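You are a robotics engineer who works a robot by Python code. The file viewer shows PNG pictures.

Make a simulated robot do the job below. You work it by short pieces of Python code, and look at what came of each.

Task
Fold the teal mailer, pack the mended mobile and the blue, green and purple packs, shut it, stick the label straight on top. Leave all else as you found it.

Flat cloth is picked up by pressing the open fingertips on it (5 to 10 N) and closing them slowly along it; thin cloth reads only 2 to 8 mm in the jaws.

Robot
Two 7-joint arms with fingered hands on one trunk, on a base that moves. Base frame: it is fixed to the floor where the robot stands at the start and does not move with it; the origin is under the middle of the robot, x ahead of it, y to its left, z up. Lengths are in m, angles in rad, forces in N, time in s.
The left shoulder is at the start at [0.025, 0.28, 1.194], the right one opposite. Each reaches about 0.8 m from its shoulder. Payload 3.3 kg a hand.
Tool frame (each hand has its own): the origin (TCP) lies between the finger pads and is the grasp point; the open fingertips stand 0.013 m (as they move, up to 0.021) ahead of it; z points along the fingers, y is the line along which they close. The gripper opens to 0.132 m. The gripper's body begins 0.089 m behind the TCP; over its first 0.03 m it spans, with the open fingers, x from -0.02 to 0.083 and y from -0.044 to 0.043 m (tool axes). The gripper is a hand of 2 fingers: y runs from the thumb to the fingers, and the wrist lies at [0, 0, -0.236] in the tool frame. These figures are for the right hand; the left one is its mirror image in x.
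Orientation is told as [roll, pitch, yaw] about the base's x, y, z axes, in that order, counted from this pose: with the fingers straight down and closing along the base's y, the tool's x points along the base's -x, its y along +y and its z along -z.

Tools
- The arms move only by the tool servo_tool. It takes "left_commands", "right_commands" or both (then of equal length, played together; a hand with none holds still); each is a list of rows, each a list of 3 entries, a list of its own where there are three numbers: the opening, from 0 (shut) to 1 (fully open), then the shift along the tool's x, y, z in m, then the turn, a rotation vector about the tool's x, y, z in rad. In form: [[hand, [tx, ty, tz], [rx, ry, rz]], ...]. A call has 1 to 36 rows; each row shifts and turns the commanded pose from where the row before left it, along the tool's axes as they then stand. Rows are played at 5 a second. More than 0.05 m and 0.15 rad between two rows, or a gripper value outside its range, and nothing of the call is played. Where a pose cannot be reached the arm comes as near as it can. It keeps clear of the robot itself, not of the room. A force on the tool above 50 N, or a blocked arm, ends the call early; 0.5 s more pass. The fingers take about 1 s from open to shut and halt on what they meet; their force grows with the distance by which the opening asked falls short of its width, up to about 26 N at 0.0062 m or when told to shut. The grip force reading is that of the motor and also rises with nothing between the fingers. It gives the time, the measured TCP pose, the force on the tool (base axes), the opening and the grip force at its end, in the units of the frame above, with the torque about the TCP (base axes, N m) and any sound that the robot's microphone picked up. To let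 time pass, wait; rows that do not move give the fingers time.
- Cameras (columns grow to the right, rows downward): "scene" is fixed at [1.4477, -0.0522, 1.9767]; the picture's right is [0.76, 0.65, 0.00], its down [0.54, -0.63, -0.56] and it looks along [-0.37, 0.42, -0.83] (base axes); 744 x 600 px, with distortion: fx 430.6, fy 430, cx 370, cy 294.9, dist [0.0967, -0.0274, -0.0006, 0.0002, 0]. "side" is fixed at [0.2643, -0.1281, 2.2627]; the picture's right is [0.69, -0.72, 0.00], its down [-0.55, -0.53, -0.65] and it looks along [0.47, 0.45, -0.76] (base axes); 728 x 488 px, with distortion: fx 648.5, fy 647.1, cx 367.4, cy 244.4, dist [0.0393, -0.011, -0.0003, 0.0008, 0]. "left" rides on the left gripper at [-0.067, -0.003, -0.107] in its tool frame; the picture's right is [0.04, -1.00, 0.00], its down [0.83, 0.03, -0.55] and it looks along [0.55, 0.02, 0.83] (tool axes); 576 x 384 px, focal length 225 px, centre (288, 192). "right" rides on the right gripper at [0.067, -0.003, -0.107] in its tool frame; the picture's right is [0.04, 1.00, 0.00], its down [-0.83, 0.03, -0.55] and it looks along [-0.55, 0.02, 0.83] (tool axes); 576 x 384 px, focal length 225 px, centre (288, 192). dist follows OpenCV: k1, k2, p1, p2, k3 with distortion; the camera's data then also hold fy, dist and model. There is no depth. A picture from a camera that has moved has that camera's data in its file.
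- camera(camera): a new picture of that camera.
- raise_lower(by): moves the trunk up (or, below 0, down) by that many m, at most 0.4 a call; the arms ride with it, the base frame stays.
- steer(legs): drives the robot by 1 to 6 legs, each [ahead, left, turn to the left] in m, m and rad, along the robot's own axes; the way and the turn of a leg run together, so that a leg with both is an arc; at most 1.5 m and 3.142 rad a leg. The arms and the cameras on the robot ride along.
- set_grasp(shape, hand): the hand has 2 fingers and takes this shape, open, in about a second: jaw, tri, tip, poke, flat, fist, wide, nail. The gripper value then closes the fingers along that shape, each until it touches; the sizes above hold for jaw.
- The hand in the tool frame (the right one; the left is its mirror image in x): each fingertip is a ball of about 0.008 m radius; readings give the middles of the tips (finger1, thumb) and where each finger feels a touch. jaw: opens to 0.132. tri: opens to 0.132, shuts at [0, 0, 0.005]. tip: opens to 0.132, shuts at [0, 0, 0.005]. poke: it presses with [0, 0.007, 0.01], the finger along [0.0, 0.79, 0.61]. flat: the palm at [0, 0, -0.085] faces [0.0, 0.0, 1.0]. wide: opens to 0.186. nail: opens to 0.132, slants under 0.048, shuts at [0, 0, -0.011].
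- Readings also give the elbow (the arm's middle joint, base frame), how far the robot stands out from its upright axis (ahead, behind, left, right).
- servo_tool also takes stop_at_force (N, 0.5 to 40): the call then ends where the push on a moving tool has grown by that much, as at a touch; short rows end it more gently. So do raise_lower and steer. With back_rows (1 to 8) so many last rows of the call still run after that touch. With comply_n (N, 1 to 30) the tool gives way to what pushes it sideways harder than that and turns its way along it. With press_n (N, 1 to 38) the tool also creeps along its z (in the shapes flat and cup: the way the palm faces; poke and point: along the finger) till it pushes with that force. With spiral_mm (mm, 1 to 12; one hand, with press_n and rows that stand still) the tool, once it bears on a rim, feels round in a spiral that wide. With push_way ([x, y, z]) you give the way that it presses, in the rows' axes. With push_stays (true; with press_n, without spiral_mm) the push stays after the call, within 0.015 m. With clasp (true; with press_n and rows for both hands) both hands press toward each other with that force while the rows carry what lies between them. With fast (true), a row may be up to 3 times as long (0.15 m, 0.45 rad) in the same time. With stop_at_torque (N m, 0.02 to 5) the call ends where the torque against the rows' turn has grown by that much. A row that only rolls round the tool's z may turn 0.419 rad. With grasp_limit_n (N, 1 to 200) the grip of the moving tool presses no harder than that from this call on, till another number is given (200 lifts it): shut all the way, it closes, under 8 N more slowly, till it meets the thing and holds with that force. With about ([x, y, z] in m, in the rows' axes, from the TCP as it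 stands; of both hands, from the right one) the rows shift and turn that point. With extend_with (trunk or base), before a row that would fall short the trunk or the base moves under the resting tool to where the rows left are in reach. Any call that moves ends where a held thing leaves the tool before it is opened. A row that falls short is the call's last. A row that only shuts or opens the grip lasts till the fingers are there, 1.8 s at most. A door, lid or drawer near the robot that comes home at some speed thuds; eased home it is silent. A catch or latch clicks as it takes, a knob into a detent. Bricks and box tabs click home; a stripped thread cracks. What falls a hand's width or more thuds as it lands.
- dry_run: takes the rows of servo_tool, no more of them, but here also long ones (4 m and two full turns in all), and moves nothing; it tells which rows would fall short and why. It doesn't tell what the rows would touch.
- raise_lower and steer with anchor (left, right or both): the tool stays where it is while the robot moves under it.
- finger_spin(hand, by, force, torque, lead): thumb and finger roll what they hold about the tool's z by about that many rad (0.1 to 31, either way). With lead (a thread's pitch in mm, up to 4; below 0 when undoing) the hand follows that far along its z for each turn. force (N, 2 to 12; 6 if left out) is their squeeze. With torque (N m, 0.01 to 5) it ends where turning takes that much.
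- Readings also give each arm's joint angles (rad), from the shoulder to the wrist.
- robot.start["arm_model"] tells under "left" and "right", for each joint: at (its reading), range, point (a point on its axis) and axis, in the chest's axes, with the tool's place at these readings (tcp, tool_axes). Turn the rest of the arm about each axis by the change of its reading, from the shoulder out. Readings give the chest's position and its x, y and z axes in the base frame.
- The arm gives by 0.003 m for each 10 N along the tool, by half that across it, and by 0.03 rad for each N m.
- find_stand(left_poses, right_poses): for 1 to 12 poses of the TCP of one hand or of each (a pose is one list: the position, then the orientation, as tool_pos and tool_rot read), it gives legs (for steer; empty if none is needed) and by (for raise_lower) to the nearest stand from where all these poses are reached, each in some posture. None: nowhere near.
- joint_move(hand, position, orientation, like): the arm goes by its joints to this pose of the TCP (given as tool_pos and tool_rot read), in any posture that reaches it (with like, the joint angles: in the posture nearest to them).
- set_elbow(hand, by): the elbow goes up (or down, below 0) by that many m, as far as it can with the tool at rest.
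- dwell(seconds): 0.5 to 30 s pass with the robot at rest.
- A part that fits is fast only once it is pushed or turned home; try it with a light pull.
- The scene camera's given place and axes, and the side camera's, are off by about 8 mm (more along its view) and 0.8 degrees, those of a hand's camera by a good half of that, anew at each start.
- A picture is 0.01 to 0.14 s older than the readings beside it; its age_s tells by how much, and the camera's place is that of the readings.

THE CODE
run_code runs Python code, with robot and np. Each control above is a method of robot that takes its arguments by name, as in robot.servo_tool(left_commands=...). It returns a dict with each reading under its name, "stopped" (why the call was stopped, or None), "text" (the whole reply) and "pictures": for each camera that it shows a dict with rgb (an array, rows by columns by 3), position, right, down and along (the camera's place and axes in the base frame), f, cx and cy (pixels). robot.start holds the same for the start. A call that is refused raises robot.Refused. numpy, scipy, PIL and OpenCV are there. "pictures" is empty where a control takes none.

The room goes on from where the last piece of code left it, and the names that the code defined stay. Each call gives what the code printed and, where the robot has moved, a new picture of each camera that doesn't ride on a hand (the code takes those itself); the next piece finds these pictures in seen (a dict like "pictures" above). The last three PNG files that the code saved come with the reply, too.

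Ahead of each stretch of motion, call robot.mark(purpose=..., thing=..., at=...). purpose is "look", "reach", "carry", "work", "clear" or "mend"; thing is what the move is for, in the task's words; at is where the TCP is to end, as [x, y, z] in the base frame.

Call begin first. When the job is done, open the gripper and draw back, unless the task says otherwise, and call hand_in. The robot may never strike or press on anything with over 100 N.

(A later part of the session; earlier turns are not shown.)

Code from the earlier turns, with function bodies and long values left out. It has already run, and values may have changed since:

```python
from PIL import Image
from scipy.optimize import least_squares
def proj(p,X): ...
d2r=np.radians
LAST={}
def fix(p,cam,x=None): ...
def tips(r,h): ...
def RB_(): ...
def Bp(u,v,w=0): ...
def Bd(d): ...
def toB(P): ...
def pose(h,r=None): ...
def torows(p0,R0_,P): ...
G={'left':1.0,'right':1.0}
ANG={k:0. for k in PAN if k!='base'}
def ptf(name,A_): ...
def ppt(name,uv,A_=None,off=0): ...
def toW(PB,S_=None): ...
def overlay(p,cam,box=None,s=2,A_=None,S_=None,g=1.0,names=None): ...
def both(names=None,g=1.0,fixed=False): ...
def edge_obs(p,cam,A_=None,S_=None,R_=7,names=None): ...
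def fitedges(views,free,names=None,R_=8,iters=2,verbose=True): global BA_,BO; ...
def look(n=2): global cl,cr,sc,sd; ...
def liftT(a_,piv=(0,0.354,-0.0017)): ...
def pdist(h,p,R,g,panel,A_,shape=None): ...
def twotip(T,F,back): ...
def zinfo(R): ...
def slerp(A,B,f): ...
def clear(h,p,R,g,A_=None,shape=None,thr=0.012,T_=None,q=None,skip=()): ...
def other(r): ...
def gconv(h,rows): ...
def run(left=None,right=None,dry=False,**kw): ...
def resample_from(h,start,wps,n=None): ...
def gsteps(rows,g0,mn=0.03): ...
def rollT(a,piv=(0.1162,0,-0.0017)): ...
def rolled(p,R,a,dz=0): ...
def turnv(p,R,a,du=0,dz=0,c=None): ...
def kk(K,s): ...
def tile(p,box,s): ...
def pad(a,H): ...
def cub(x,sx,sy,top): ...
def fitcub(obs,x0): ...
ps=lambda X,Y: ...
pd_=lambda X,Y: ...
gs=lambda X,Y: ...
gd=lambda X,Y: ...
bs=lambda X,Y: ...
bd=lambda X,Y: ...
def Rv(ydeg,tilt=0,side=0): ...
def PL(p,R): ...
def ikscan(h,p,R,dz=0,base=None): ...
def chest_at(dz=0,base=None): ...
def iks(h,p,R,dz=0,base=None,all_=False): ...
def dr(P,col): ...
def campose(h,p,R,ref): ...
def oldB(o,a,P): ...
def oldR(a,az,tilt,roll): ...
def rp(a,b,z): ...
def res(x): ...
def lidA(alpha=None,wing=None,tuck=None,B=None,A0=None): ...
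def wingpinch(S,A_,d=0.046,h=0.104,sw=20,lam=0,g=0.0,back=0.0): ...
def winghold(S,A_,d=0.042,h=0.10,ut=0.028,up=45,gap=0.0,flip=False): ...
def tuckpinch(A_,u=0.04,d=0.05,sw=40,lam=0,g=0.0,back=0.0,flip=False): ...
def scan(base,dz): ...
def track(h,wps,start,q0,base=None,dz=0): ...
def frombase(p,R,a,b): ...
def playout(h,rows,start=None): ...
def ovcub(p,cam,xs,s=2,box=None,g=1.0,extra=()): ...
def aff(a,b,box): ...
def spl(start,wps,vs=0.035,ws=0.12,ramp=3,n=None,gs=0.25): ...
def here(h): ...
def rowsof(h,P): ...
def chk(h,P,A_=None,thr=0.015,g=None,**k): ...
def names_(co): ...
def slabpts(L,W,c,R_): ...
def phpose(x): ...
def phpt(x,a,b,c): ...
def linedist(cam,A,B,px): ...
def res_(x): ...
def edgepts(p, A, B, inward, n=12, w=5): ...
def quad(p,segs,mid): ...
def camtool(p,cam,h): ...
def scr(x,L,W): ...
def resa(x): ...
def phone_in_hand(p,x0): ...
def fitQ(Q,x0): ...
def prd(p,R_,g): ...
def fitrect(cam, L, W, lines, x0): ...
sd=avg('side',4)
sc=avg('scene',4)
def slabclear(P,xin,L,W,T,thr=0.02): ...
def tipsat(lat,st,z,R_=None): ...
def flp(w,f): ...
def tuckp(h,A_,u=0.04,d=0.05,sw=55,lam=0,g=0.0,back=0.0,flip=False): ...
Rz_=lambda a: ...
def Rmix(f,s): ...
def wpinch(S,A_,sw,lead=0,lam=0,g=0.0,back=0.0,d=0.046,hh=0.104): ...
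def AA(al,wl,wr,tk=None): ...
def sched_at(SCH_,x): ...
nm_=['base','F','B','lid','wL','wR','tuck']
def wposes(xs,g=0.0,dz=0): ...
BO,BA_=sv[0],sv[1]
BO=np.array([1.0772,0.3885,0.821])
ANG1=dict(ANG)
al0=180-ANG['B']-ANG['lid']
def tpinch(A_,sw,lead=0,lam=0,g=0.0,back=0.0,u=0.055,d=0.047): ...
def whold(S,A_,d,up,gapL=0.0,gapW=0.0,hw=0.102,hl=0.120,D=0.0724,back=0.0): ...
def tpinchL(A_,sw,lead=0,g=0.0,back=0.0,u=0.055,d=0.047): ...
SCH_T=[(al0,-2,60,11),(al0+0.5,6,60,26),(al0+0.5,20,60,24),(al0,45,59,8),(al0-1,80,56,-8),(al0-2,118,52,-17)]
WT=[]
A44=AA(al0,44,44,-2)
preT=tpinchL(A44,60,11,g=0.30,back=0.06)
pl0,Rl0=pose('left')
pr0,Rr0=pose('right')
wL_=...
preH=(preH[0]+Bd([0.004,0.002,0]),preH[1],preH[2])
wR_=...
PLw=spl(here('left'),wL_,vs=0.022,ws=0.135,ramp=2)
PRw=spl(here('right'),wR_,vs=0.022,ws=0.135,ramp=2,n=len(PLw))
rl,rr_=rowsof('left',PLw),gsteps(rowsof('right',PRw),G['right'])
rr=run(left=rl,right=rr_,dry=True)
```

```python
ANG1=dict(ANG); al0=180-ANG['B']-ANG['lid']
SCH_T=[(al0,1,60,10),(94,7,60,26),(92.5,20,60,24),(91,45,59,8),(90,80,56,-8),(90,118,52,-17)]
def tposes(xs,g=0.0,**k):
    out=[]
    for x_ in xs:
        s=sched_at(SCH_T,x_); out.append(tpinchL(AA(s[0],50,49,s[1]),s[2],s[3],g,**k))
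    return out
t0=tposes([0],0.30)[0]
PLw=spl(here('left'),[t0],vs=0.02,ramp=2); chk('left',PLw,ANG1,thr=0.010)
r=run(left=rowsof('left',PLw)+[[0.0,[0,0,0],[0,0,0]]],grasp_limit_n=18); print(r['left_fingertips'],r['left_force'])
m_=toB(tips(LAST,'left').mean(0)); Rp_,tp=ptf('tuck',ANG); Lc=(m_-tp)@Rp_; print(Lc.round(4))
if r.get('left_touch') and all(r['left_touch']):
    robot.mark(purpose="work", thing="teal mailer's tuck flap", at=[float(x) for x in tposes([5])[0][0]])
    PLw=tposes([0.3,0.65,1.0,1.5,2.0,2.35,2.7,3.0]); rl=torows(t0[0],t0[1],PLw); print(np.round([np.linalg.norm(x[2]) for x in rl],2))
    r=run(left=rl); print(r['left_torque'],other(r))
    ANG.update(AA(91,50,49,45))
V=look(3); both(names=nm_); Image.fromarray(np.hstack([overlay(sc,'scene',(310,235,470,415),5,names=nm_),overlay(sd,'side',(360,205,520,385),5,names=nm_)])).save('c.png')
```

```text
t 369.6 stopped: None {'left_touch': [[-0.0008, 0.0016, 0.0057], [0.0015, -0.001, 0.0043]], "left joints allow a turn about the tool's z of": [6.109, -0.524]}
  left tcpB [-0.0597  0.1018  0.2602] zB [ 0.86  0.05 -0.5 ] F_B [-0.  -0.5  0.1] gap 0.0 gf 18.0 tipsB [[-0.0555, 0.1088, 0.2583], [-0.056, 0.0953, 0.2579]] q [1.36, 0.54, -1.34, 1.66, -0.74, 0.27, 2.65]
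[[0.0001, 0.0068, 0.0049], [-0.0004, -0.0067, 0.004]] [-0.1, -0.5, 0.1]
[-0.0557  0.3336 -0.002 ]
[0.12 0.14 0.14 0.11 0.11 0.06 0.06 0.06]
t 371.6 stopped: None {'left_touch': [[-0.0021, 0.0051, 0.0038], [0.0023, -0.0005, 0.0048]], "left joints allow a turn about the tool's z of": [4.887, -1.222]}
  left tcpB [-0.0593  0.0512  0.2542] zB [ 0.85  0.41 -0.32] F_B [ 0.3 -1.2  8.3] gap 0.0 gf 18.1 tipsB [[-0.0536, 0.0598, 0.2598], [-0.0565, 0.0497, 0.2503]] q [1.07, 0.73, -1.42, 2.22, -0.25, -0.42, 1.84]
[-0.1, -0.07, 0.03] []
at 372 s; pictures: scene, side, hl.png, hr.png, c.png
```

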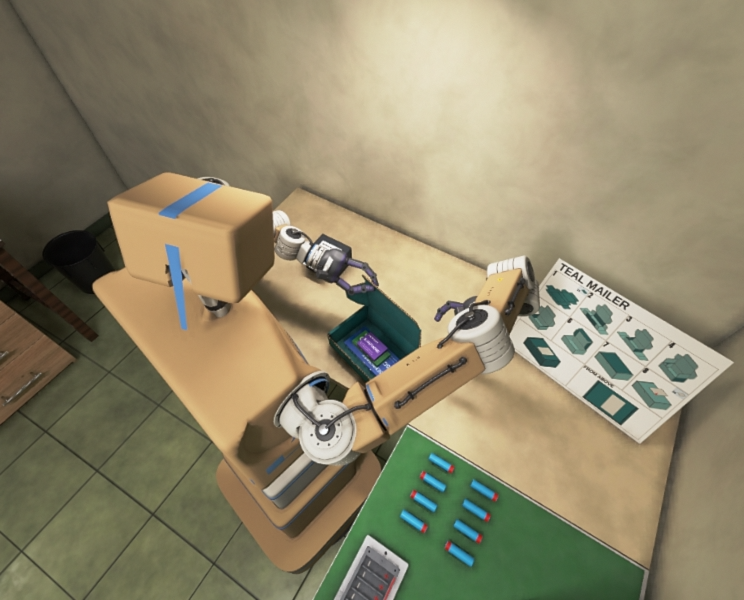

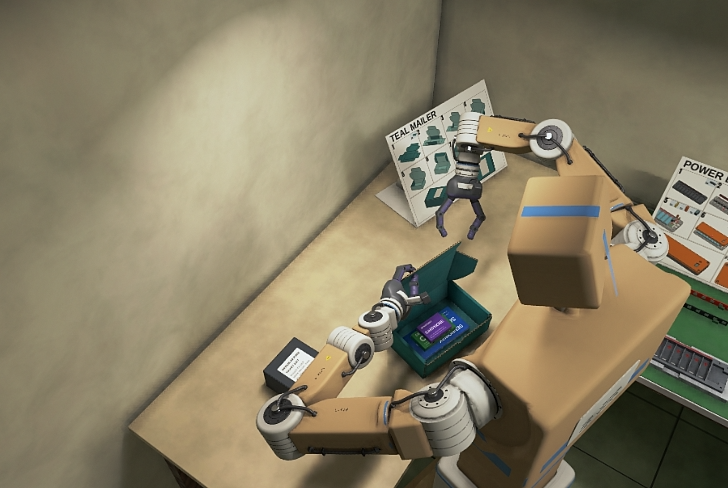

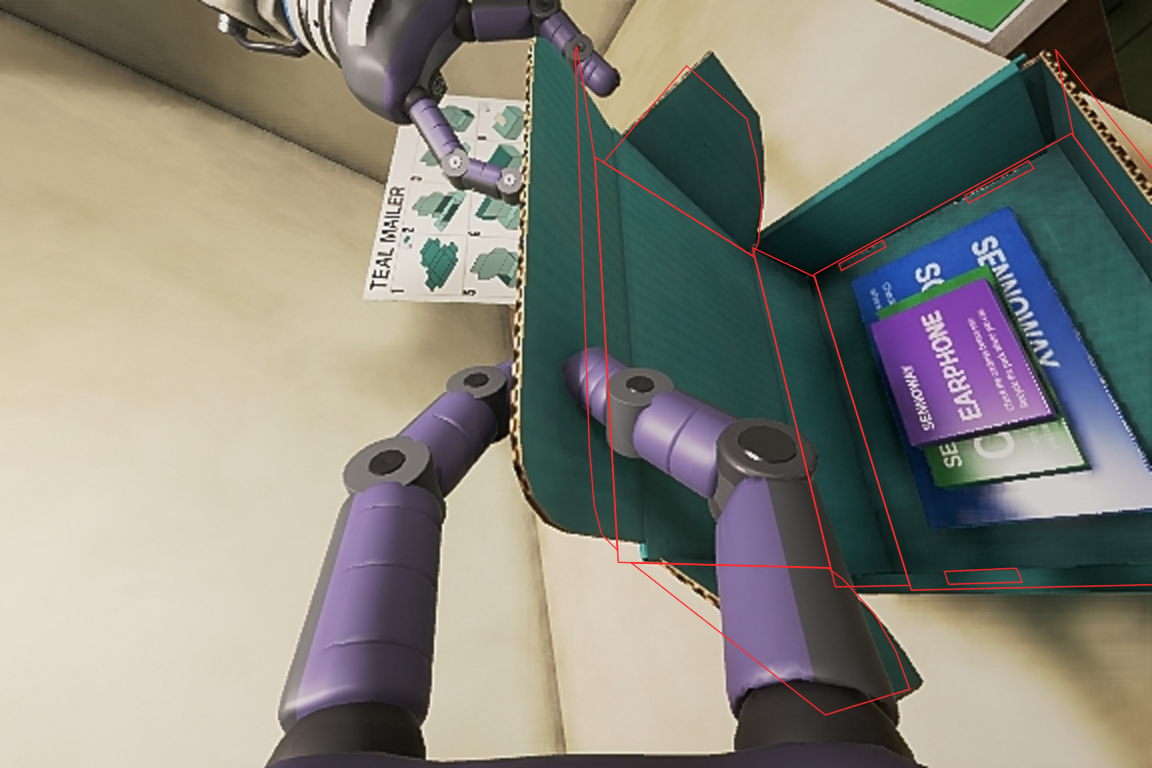

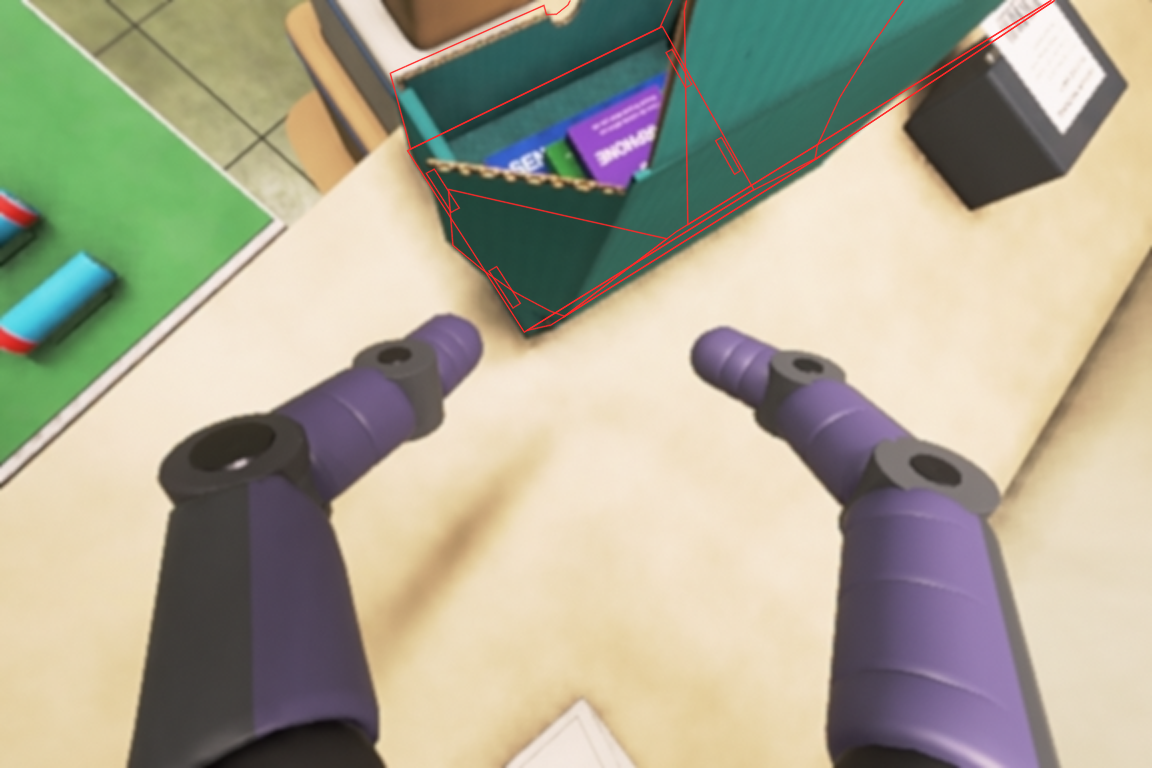

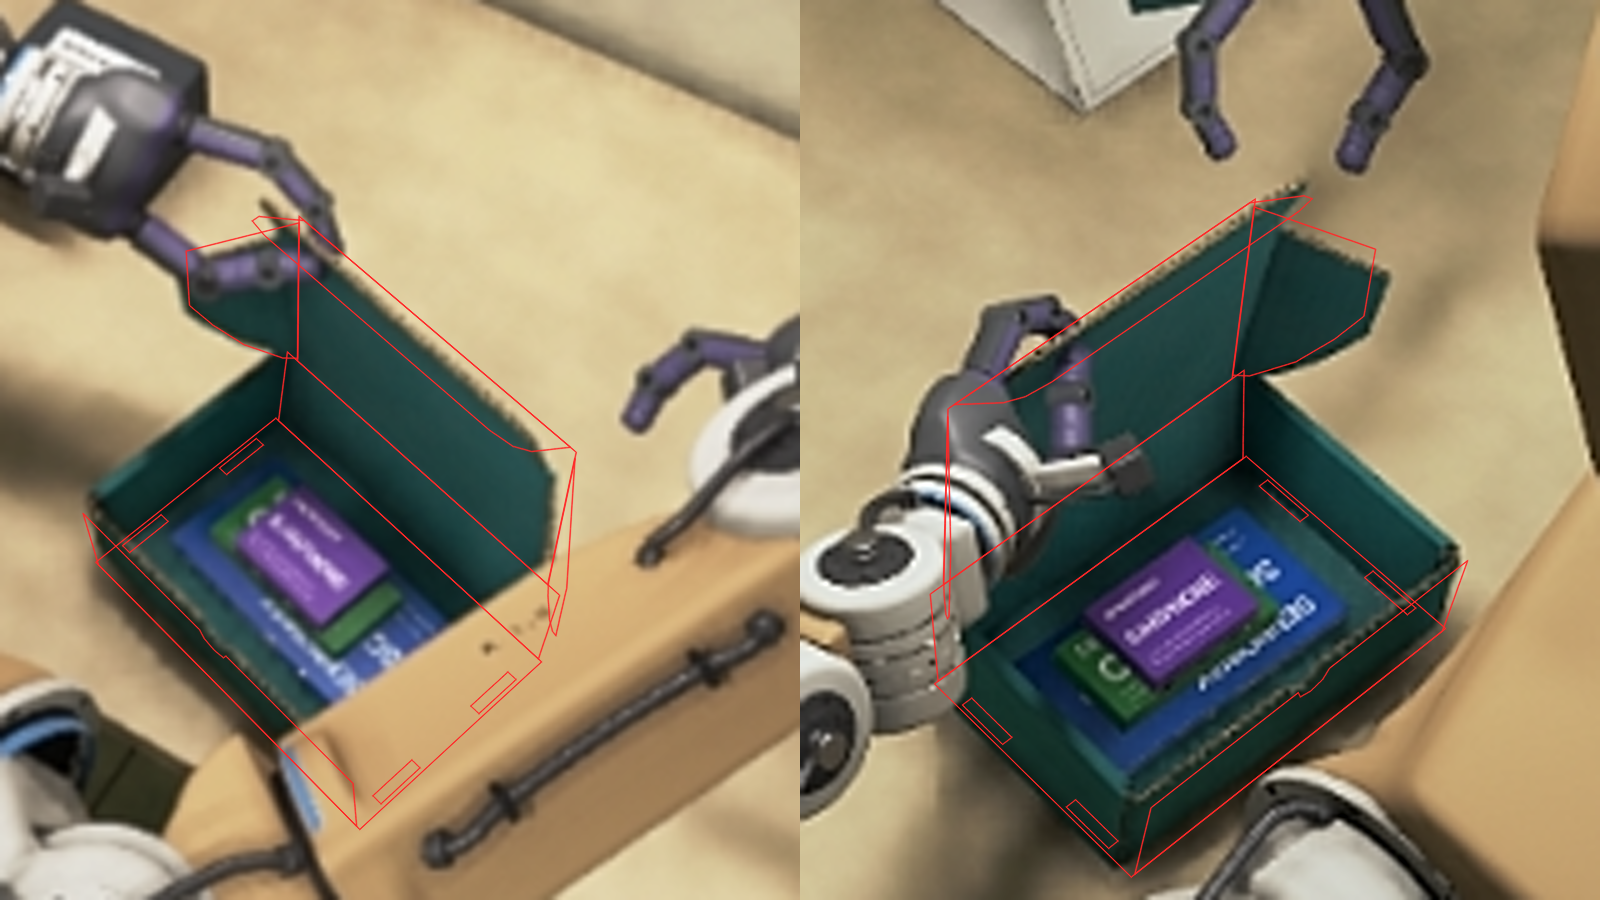

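```python
robot.mark(purpose="mend", thing="teal mailer's tuck flap", at=[float(x) for x in tpinchL(AA(99,50,49,45),59,16,d=0.045)[0]])
a_=tposes([3.0])[0]; b_=tpinchL(AA(99,50,49,44),59,19,d=0.047); print(toB(a_[0]),toB(b_[0]))
PLw=spl(a_,[b_],vs=0.006,ramp=2); rl=torows(a_[0],a_[1],PLw)
r=run(left=rl); print(r['left_torque'],other(r))
ANG.update(AA(99,50,49,44))
V=look(3); both(names=nm_); Image.fromarray(np.hstack([overlay(sc,'scene',(310,235,470,415),5,names=nm_),overlay(sd,'side',(360,205,520,385),5,names=nm_)])).save('c.png')
```

```text
[-0.0584  0.0515  0.2501] [-0.0584  0.0773  0.2529]
t 373.2 stopped: None {'left_touch': [[-0.0017, 0.0067, 0.0046], [0.0032, -0.0014, 0.0062]], "left joints allow a turn about the tool's z of": [4.887, -1.222]}
  left tcpB [-0.0602  0.0769  0.2569] zB [ 0.86  0.42 -0.3 ] F_B [-1.2 -1.4  6.8] gap 0.0 gf 18.2 tipsB [[-0.0548, 0.0857, 0.2641], [-0.0574, 0.0755, 0.253]] q [1.09, 0.71, -1.4, 2.12, -0.26, -0.34, 1.8]
[-0.2, -0.05, 0.02] []
at 373 s; pictures: scene, side, hl.png, hr.png, c.png
```

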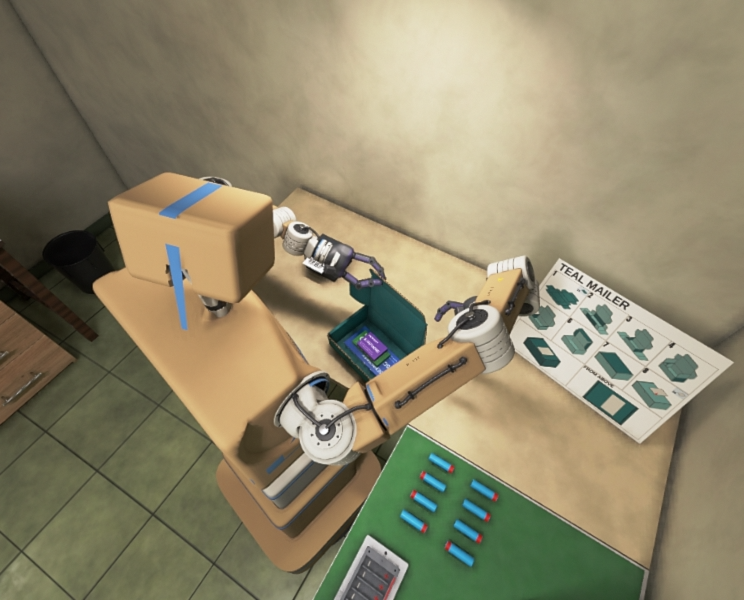

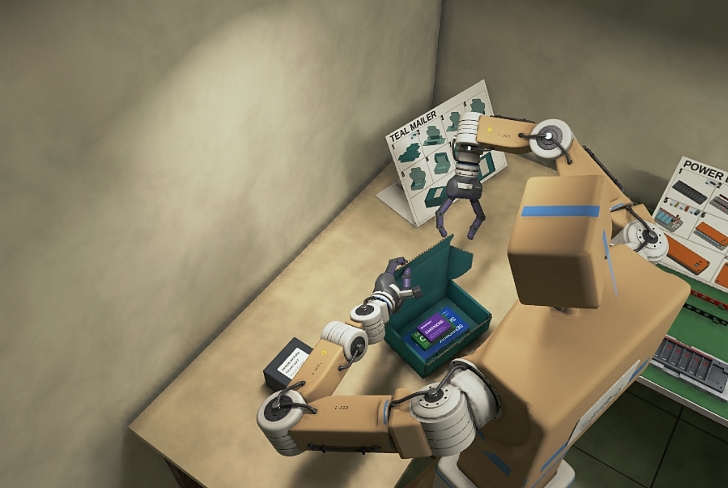

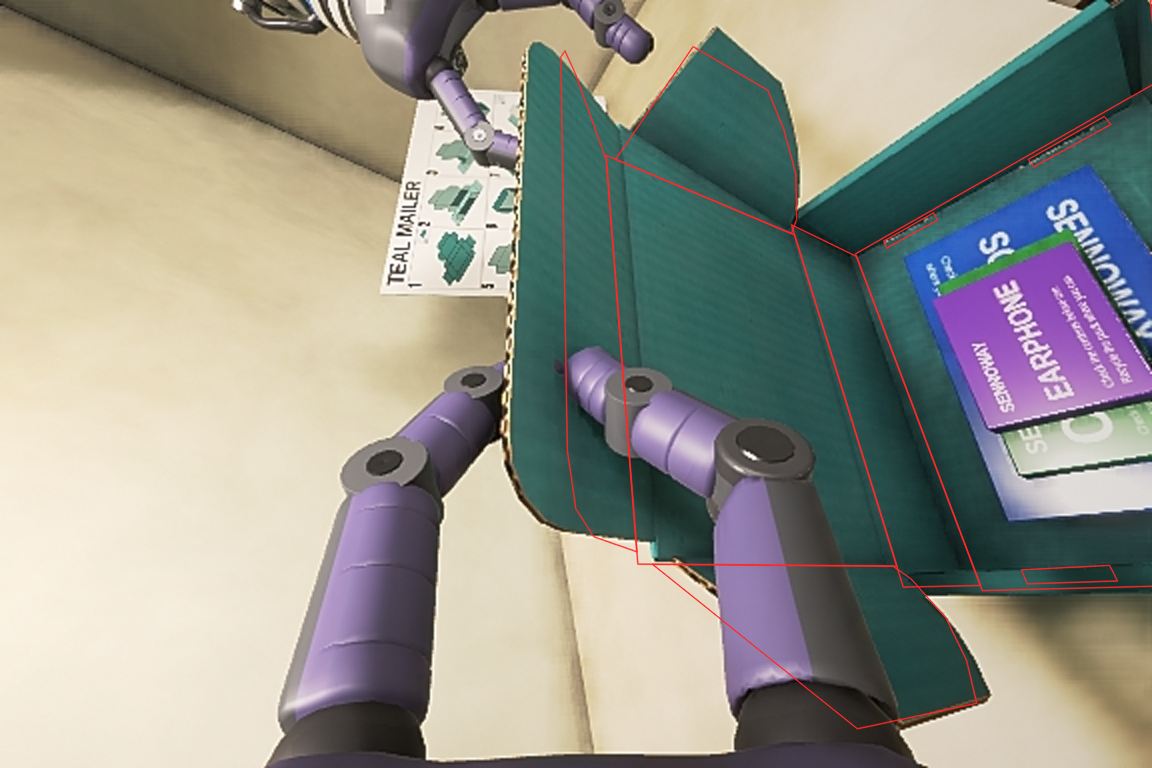

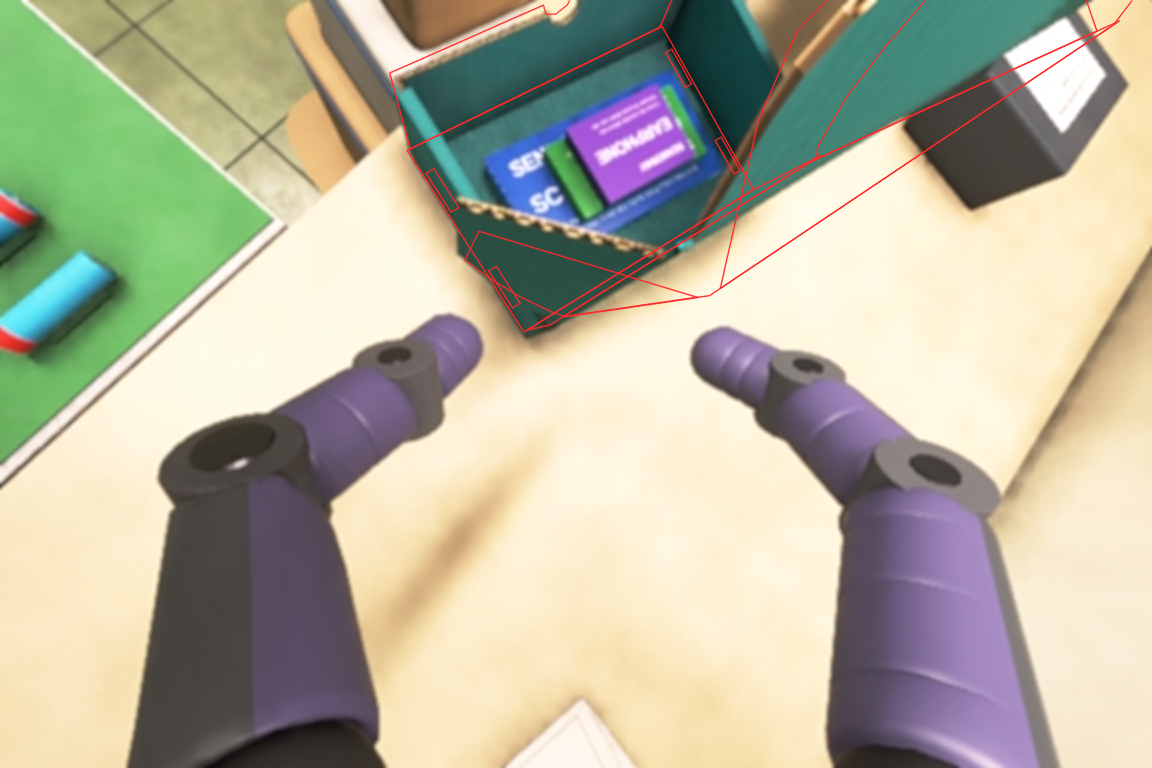

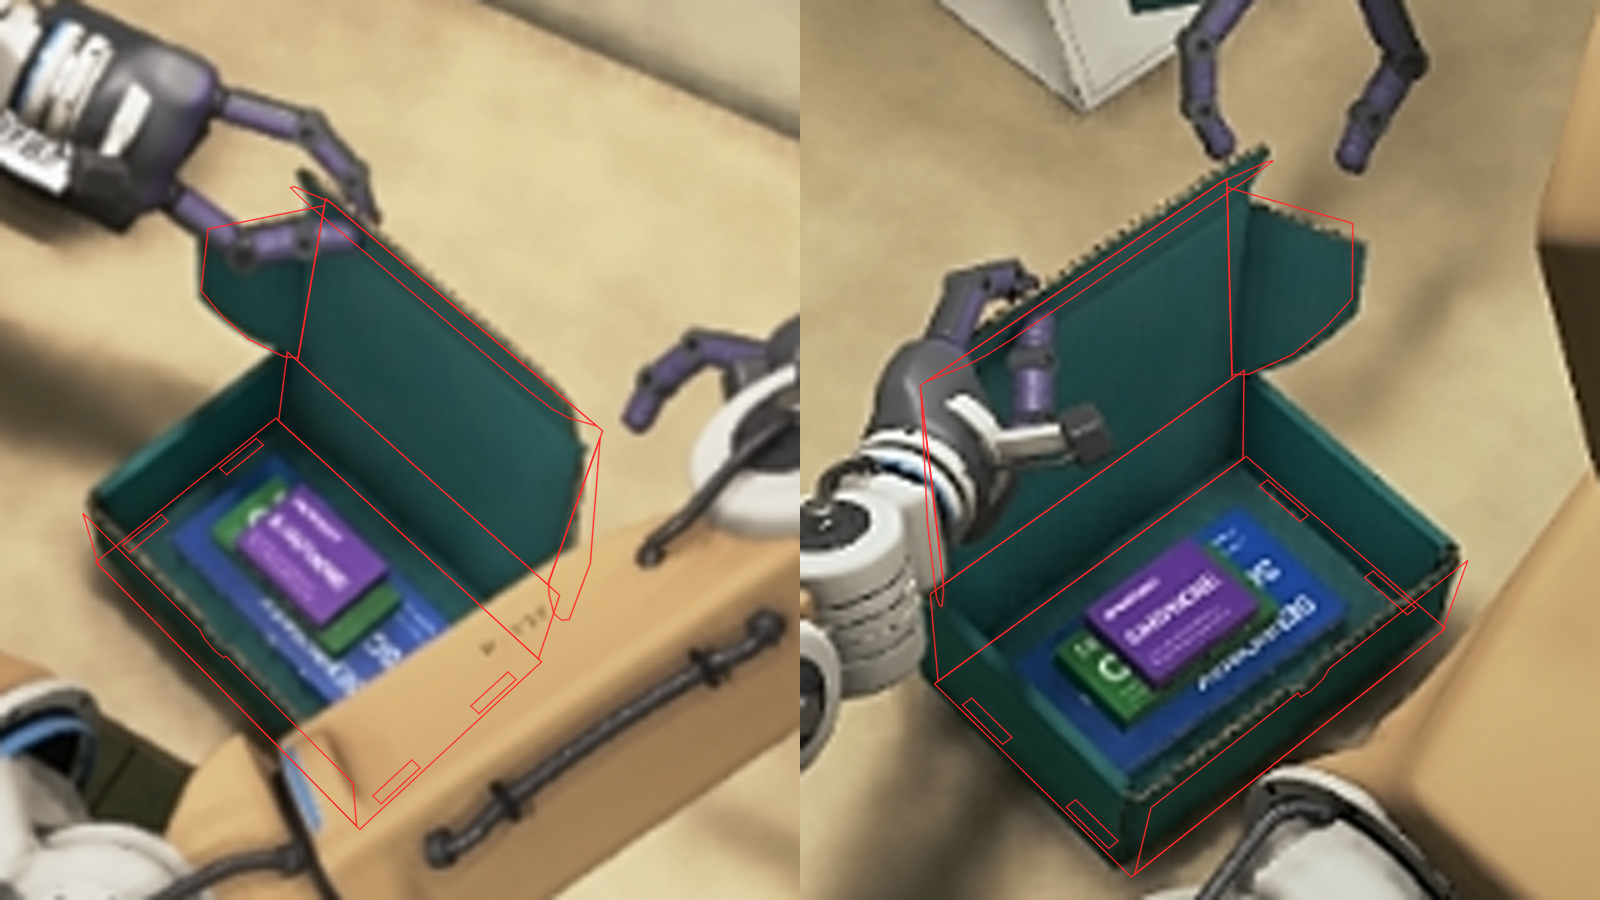

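```python
_ppt0=ppt
TIP=0.0
def withtip(tip):
    T_=liftT(tip,(0,0.0745,-0.0017))
    def f(name,uv,A__=None,off=0): return _ppt0(name,uv,A__,off)@T_[0].T+T_[1]
    return f
def fittip(views,free,names=None,R_=8,iters=3):
    global ppt,BO,BA_,TIP
    try:
        for it in range(iters):
            ppt=withtip(TIP)
            EO=[edge_obs(p,cm,R_=(4 if cm in('scene','side') else R_),names=names) for p,cm in views]
            def unpack(x):
                A_=dict(ANG); o=BO.copy(); a_=BA_; tp=TIP
                for k,val in zip(free,x):
                    if k in('x','y','z'): o['xyz'.index(k)]+=val/1000
                    elif k=='yaw': a_+=d2r(val)
                    elif k=='tip': tp+=val
                    else: A_[k]+=val
                return A_,(o,a_),tp
            def res(x):
                A_,S_,tp=unpack(x); out=[x*0.02]; f=withtip(tp)
                for (p,cm),E in zip(views,EO):
                    for n in set(o[0] for o in E):
                        e=[o for o in E if o[0]==n]
                        out.append(((proj(fix(p,cm),toW(f(n,[o[1] for o in e],A_),S_))-[o[2] for o in e])*[o[3] for o in e]).sum(1))
                return np.concatenate(out)
            s_=least_squares(res,np.zeros(len(free)),loss='soft_l1'); A_,(BO,BA_),TIP=unpack(s_.x); ANG.update(A_)
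        print('n',[len(E) for E in EO],'rms',np.std(s_.fun).round(2),BO.round(4),np.degrees(BA_).round(2),'tip',round(TIP,1),{k:round(float(ANG[k]),1) for k in free if k in ANG})
    finally: ppt=_ppt0
def show(tip=None,names=None):
    global ppt
    ppt=withtip(TIP if tip is None else tip); names=nm_ if names is None else names
    try:
        both(names=names); Image.fromarray(np.hstack([overlay(sc,'scene',(310,235,470,415),5,names=names),overlay(sd,'side',(360,205,520,385),5,names=names)])).save('c.png')
    finally: ppt=_ppt0
TIP=3.5; ANG['B']=86.5; ANG['lid']=180-93-83; ANG['tuck']=22
fittip(V,['tip','B','lid','tuck','wL','wR'],names=['F','B','lid','wL','wR','tuck','oL','oR'],iters=4); show()
```

```text
n [53, 64, 63, 25] rms 1.09 [1.0775 0.3887 0.821 ] -5.92 tip 24.2 {'B': 107.3, 'lid': 4.9, 'tuck': 15.0, 'wL': 44.5, 'wR': 47.0}
at 373 s; pictures: hl.png, hr.png, c.png
```

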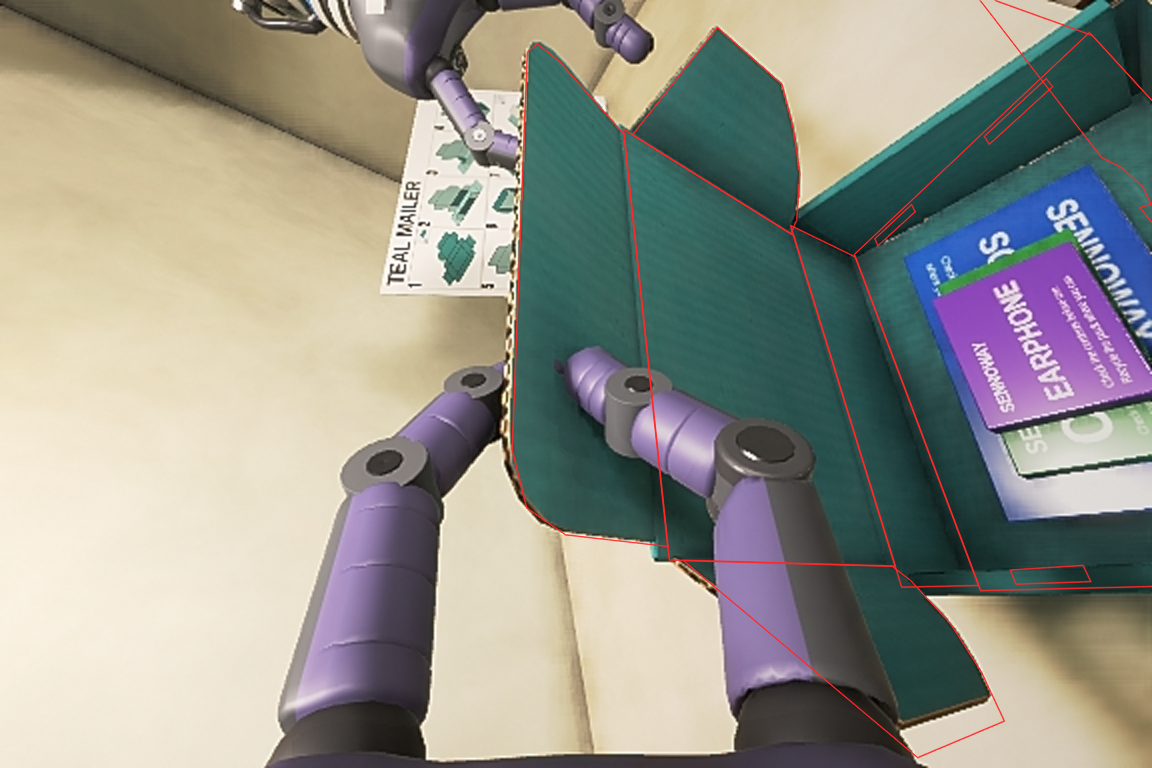

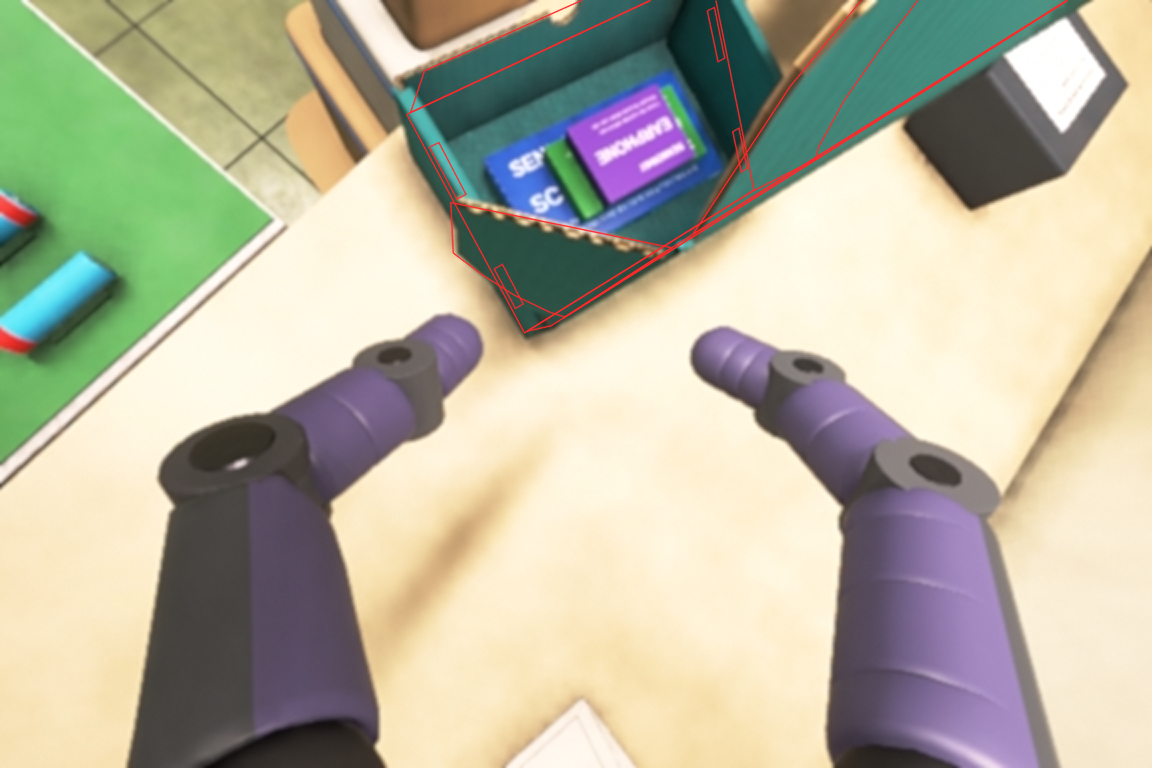

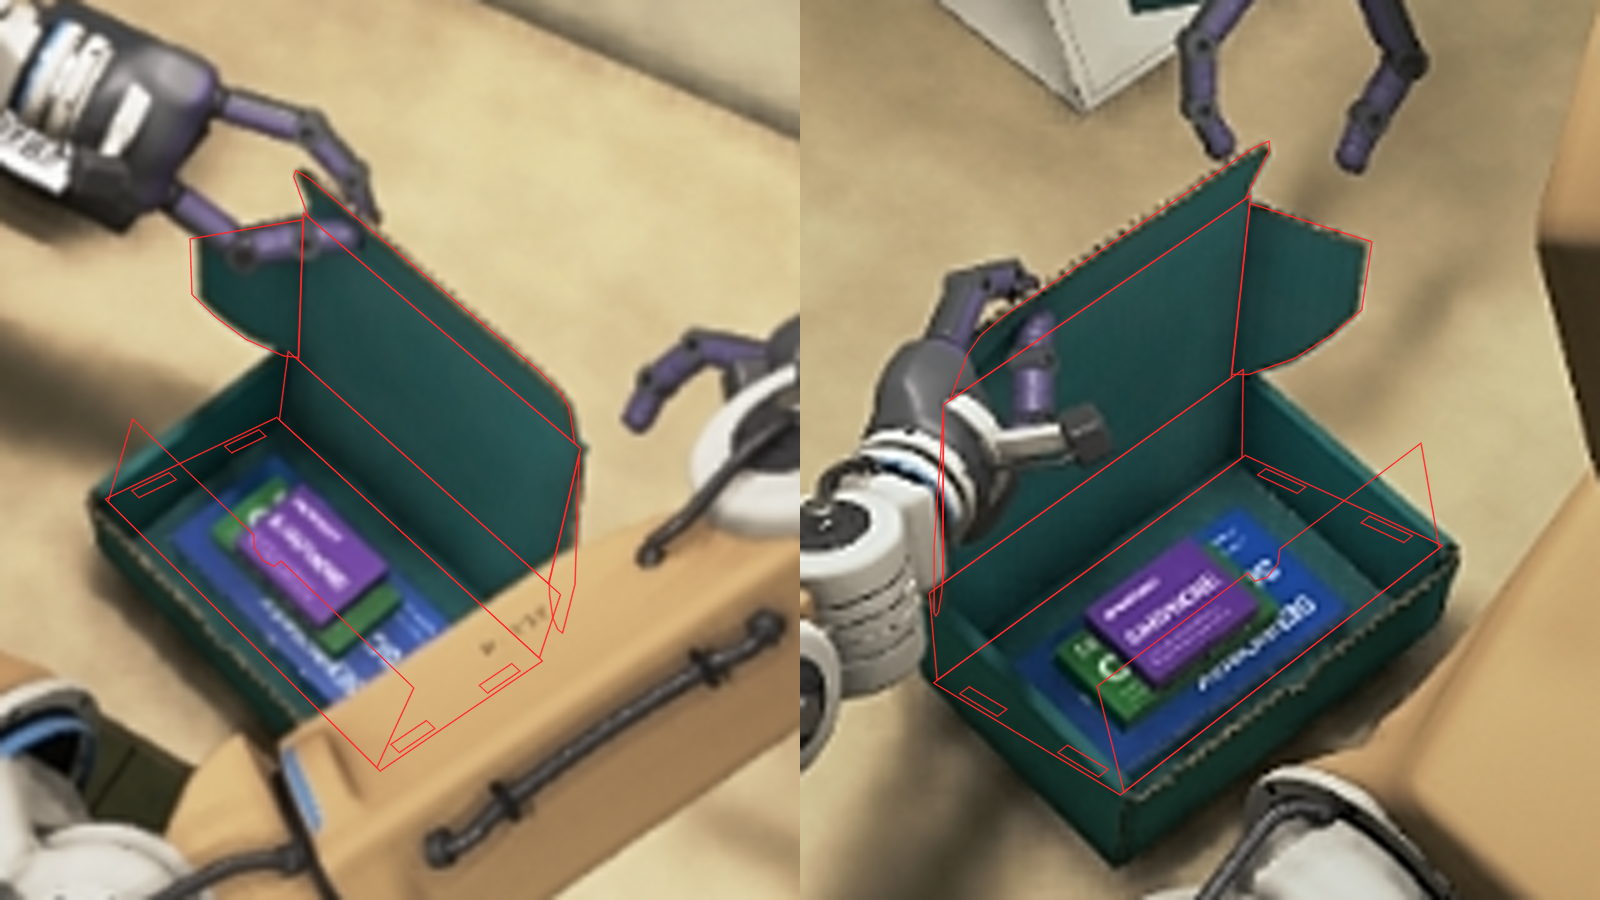

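```python
TIP=0.0; BO=np.array([1.078,0.397,0.821]); BA_=d2r(-7.4); ANG.update(B=88.0,lid=180-92-88.0,tuck=17,wL=49,wR=48)
fitedges(V,['x','y','yaw','B','lid','tuck','wL','wR'],names=['F','B','lid','wL','wR','tuck','oL','oR'],iters=4,R_=6); show()
m_=toB(tips(LAST,'left').mean(0)); Rp_,tp=ptf('tuck',ANG); Lc=(m_-tp)@Rp_; print(Lc.round(4),180-ANG['B']-ANG['lid'])
```

```text
n [51, 52, 75, 29] rms 0.69 [1.0784 0.3952 0.821 ] -6.65 {'B': np.float64(85.9), 'lid': np.float64(2.0), 'tuck': np.float64(16.9), 'wL': np.float64(50.4), 'wR': np.float64(48.3)}
[-0.0574  0.3342 -0.0006] 92.08764825938981
at 373 s; pictures: hl.png, hr.png, c.png
```

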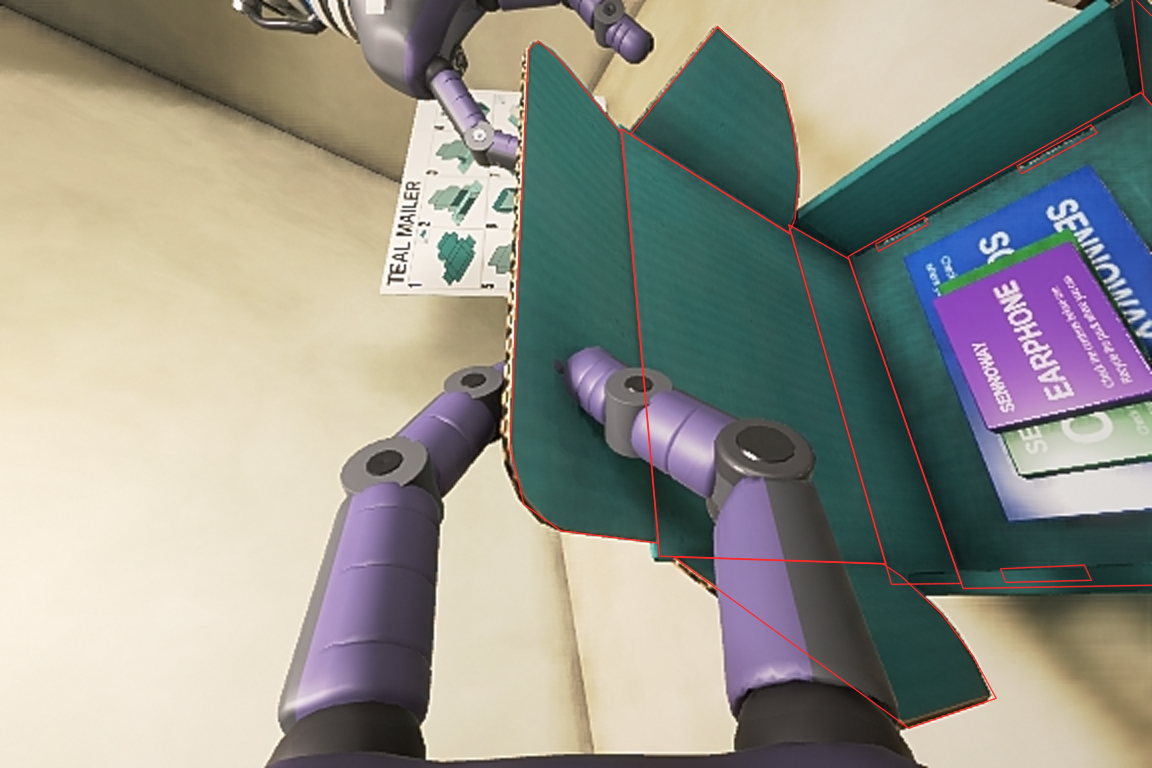

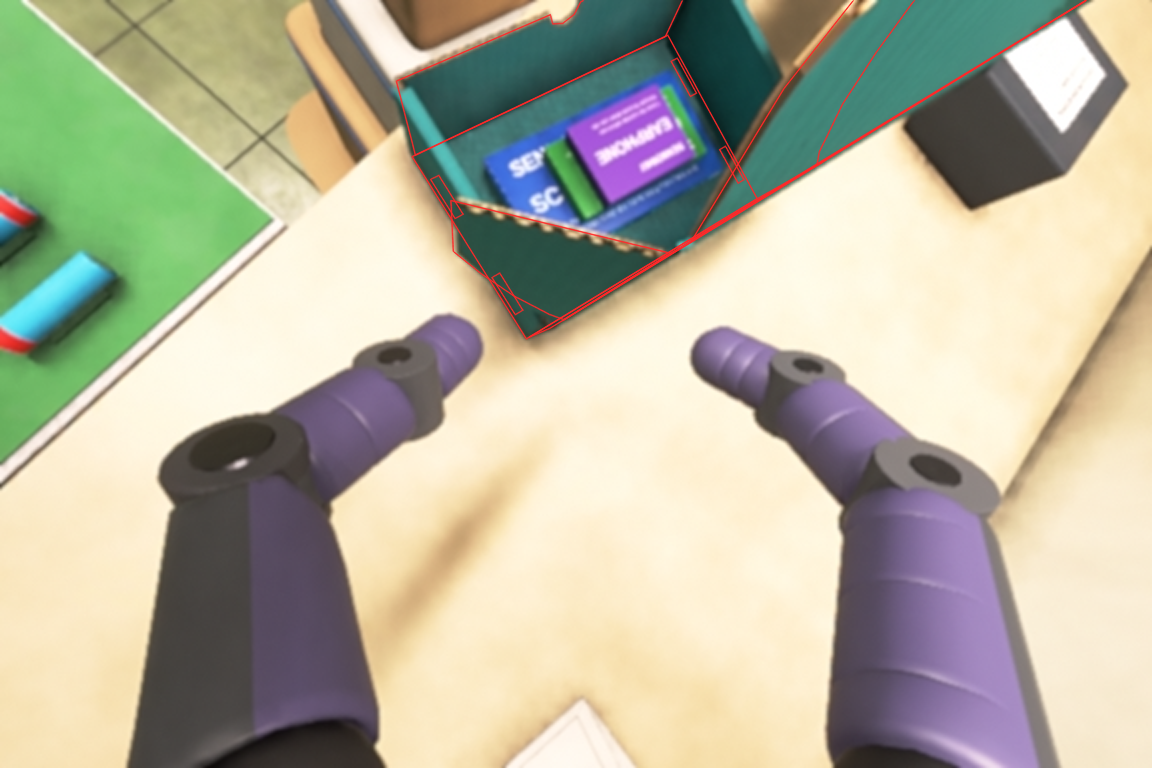

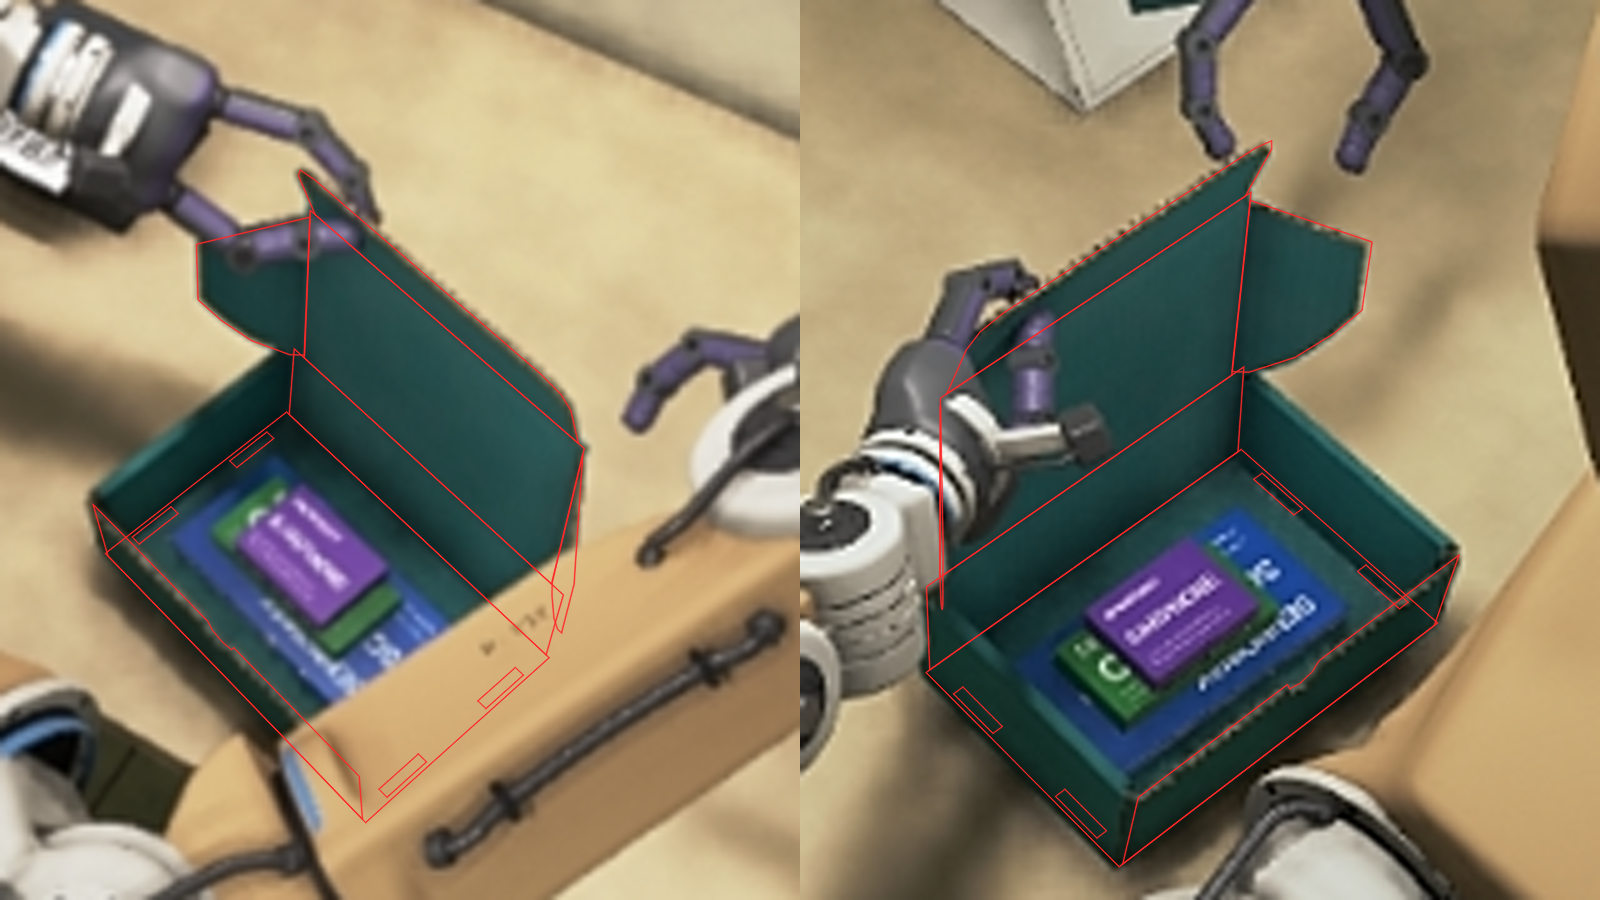

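```python
yb=np.degrees(BA_); ANG1=dict(ANG)
SCH_T=[(92,42,59,15),(88,68,57,-2),(80,95,55,-14),(71,114,54,-20)]
def tposes(xs,g=0.0,comp=0.003):
    out=[]
    for x_ in xs:
        s=sched_at(SCH_T,x_); A_=AA(s[0],50,49,s[1]); w=tpinchL(A_,s[2],s[3],g,u=0.0574,d=0.045)
        c=toB(w[0]); ch=np.array([0,0.08-c[1],0.071-c[2]]); ch/=np.linalg.norm(ch); out.append((w[0]+Bd(ch)*comp,w[1],g))
    return out
for i,s in enumerate(SCH_T):
    w=tposes([i])[0]; A_=AA(s[0],50,49,s[1]); print(s,toB(w[0]).round(3),zinfo(w[1]),iks('left',w[0],w[1]),clear('left',w[0],w[1],0.03,A_,thr=0.022,skip=('tuck',)))
PLw=[(b_[0]+(tposes([0])[0][0]-b_[0])*0.5,slerp(b_[1],tposes([0])[0][1],0.5),0)]+tposes([0,0.35,0.7,1.0,1.3,1.6,1.9,2.2,2.5,2.8,3.0])
rl=torows(b_[0],b_[1],PLw); print(np.round([np.linalg.norm(x[2]) for x in rl],2),np.round([np.linalg.norm(x[1]) for x in rl],3),toB(b_[0]))
track('left',PLw,pose('left'),LAST['left_joint angles']); rr=run(left=rl,dry=True)
```

```text
(92, 42, 59, 15) [-0.061  0.055  0.248] az 26 tilt 72 ('m0.39', [0.48, 0.42, -0.55, 2.13, -0.91, -0.42, 1.54]) {}
(88, 68, 57, -2) [-0.061  0.031  0.229] az 31 tilt 78 ('m0.32', [0.11, 0.21, -0.31, 2.19, -0.92, -0.48, 0.99]) {}
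(80, 95, 55, -14) [-0.061  0.01   0.199] az 34 tilt 90 ('m0.45', [-0.2, 0.13, -0.29, 2.06, -0.69, -0.14, 0.2]) {}
(71, 114, 54, -20) [-0.061 -0.002  0.174] az 33 tilt 103 ('m0.73', [-0.08, 0.36, -0.69, 1.79, -0.23, 0.37, -0.13]) {}
[0.01 0.01 0.08 0.08 0.07 0.12 0.12 0.12 0.12 0.12 0.12 0.08] [0.008 0.008 0.011 0.011 0.009 0.012 0.011 0.011 0.009 0.009 0.008 0.005] [-0.0596  0.0699  0.2529]
maxerr 0.0 minmargin 0.30 end [0.35, 0.57, -1.47, 1.77, 0.54, 0.34, 0.19] maxstep 0.18
DRY 12 every row is in reach
left fingertips at the last pose, as now bent (base frame): [[1.022, 0.399, 1.006], [1.02, 0.403, 0.992]]
at 373 s; pictures: scene, side
```

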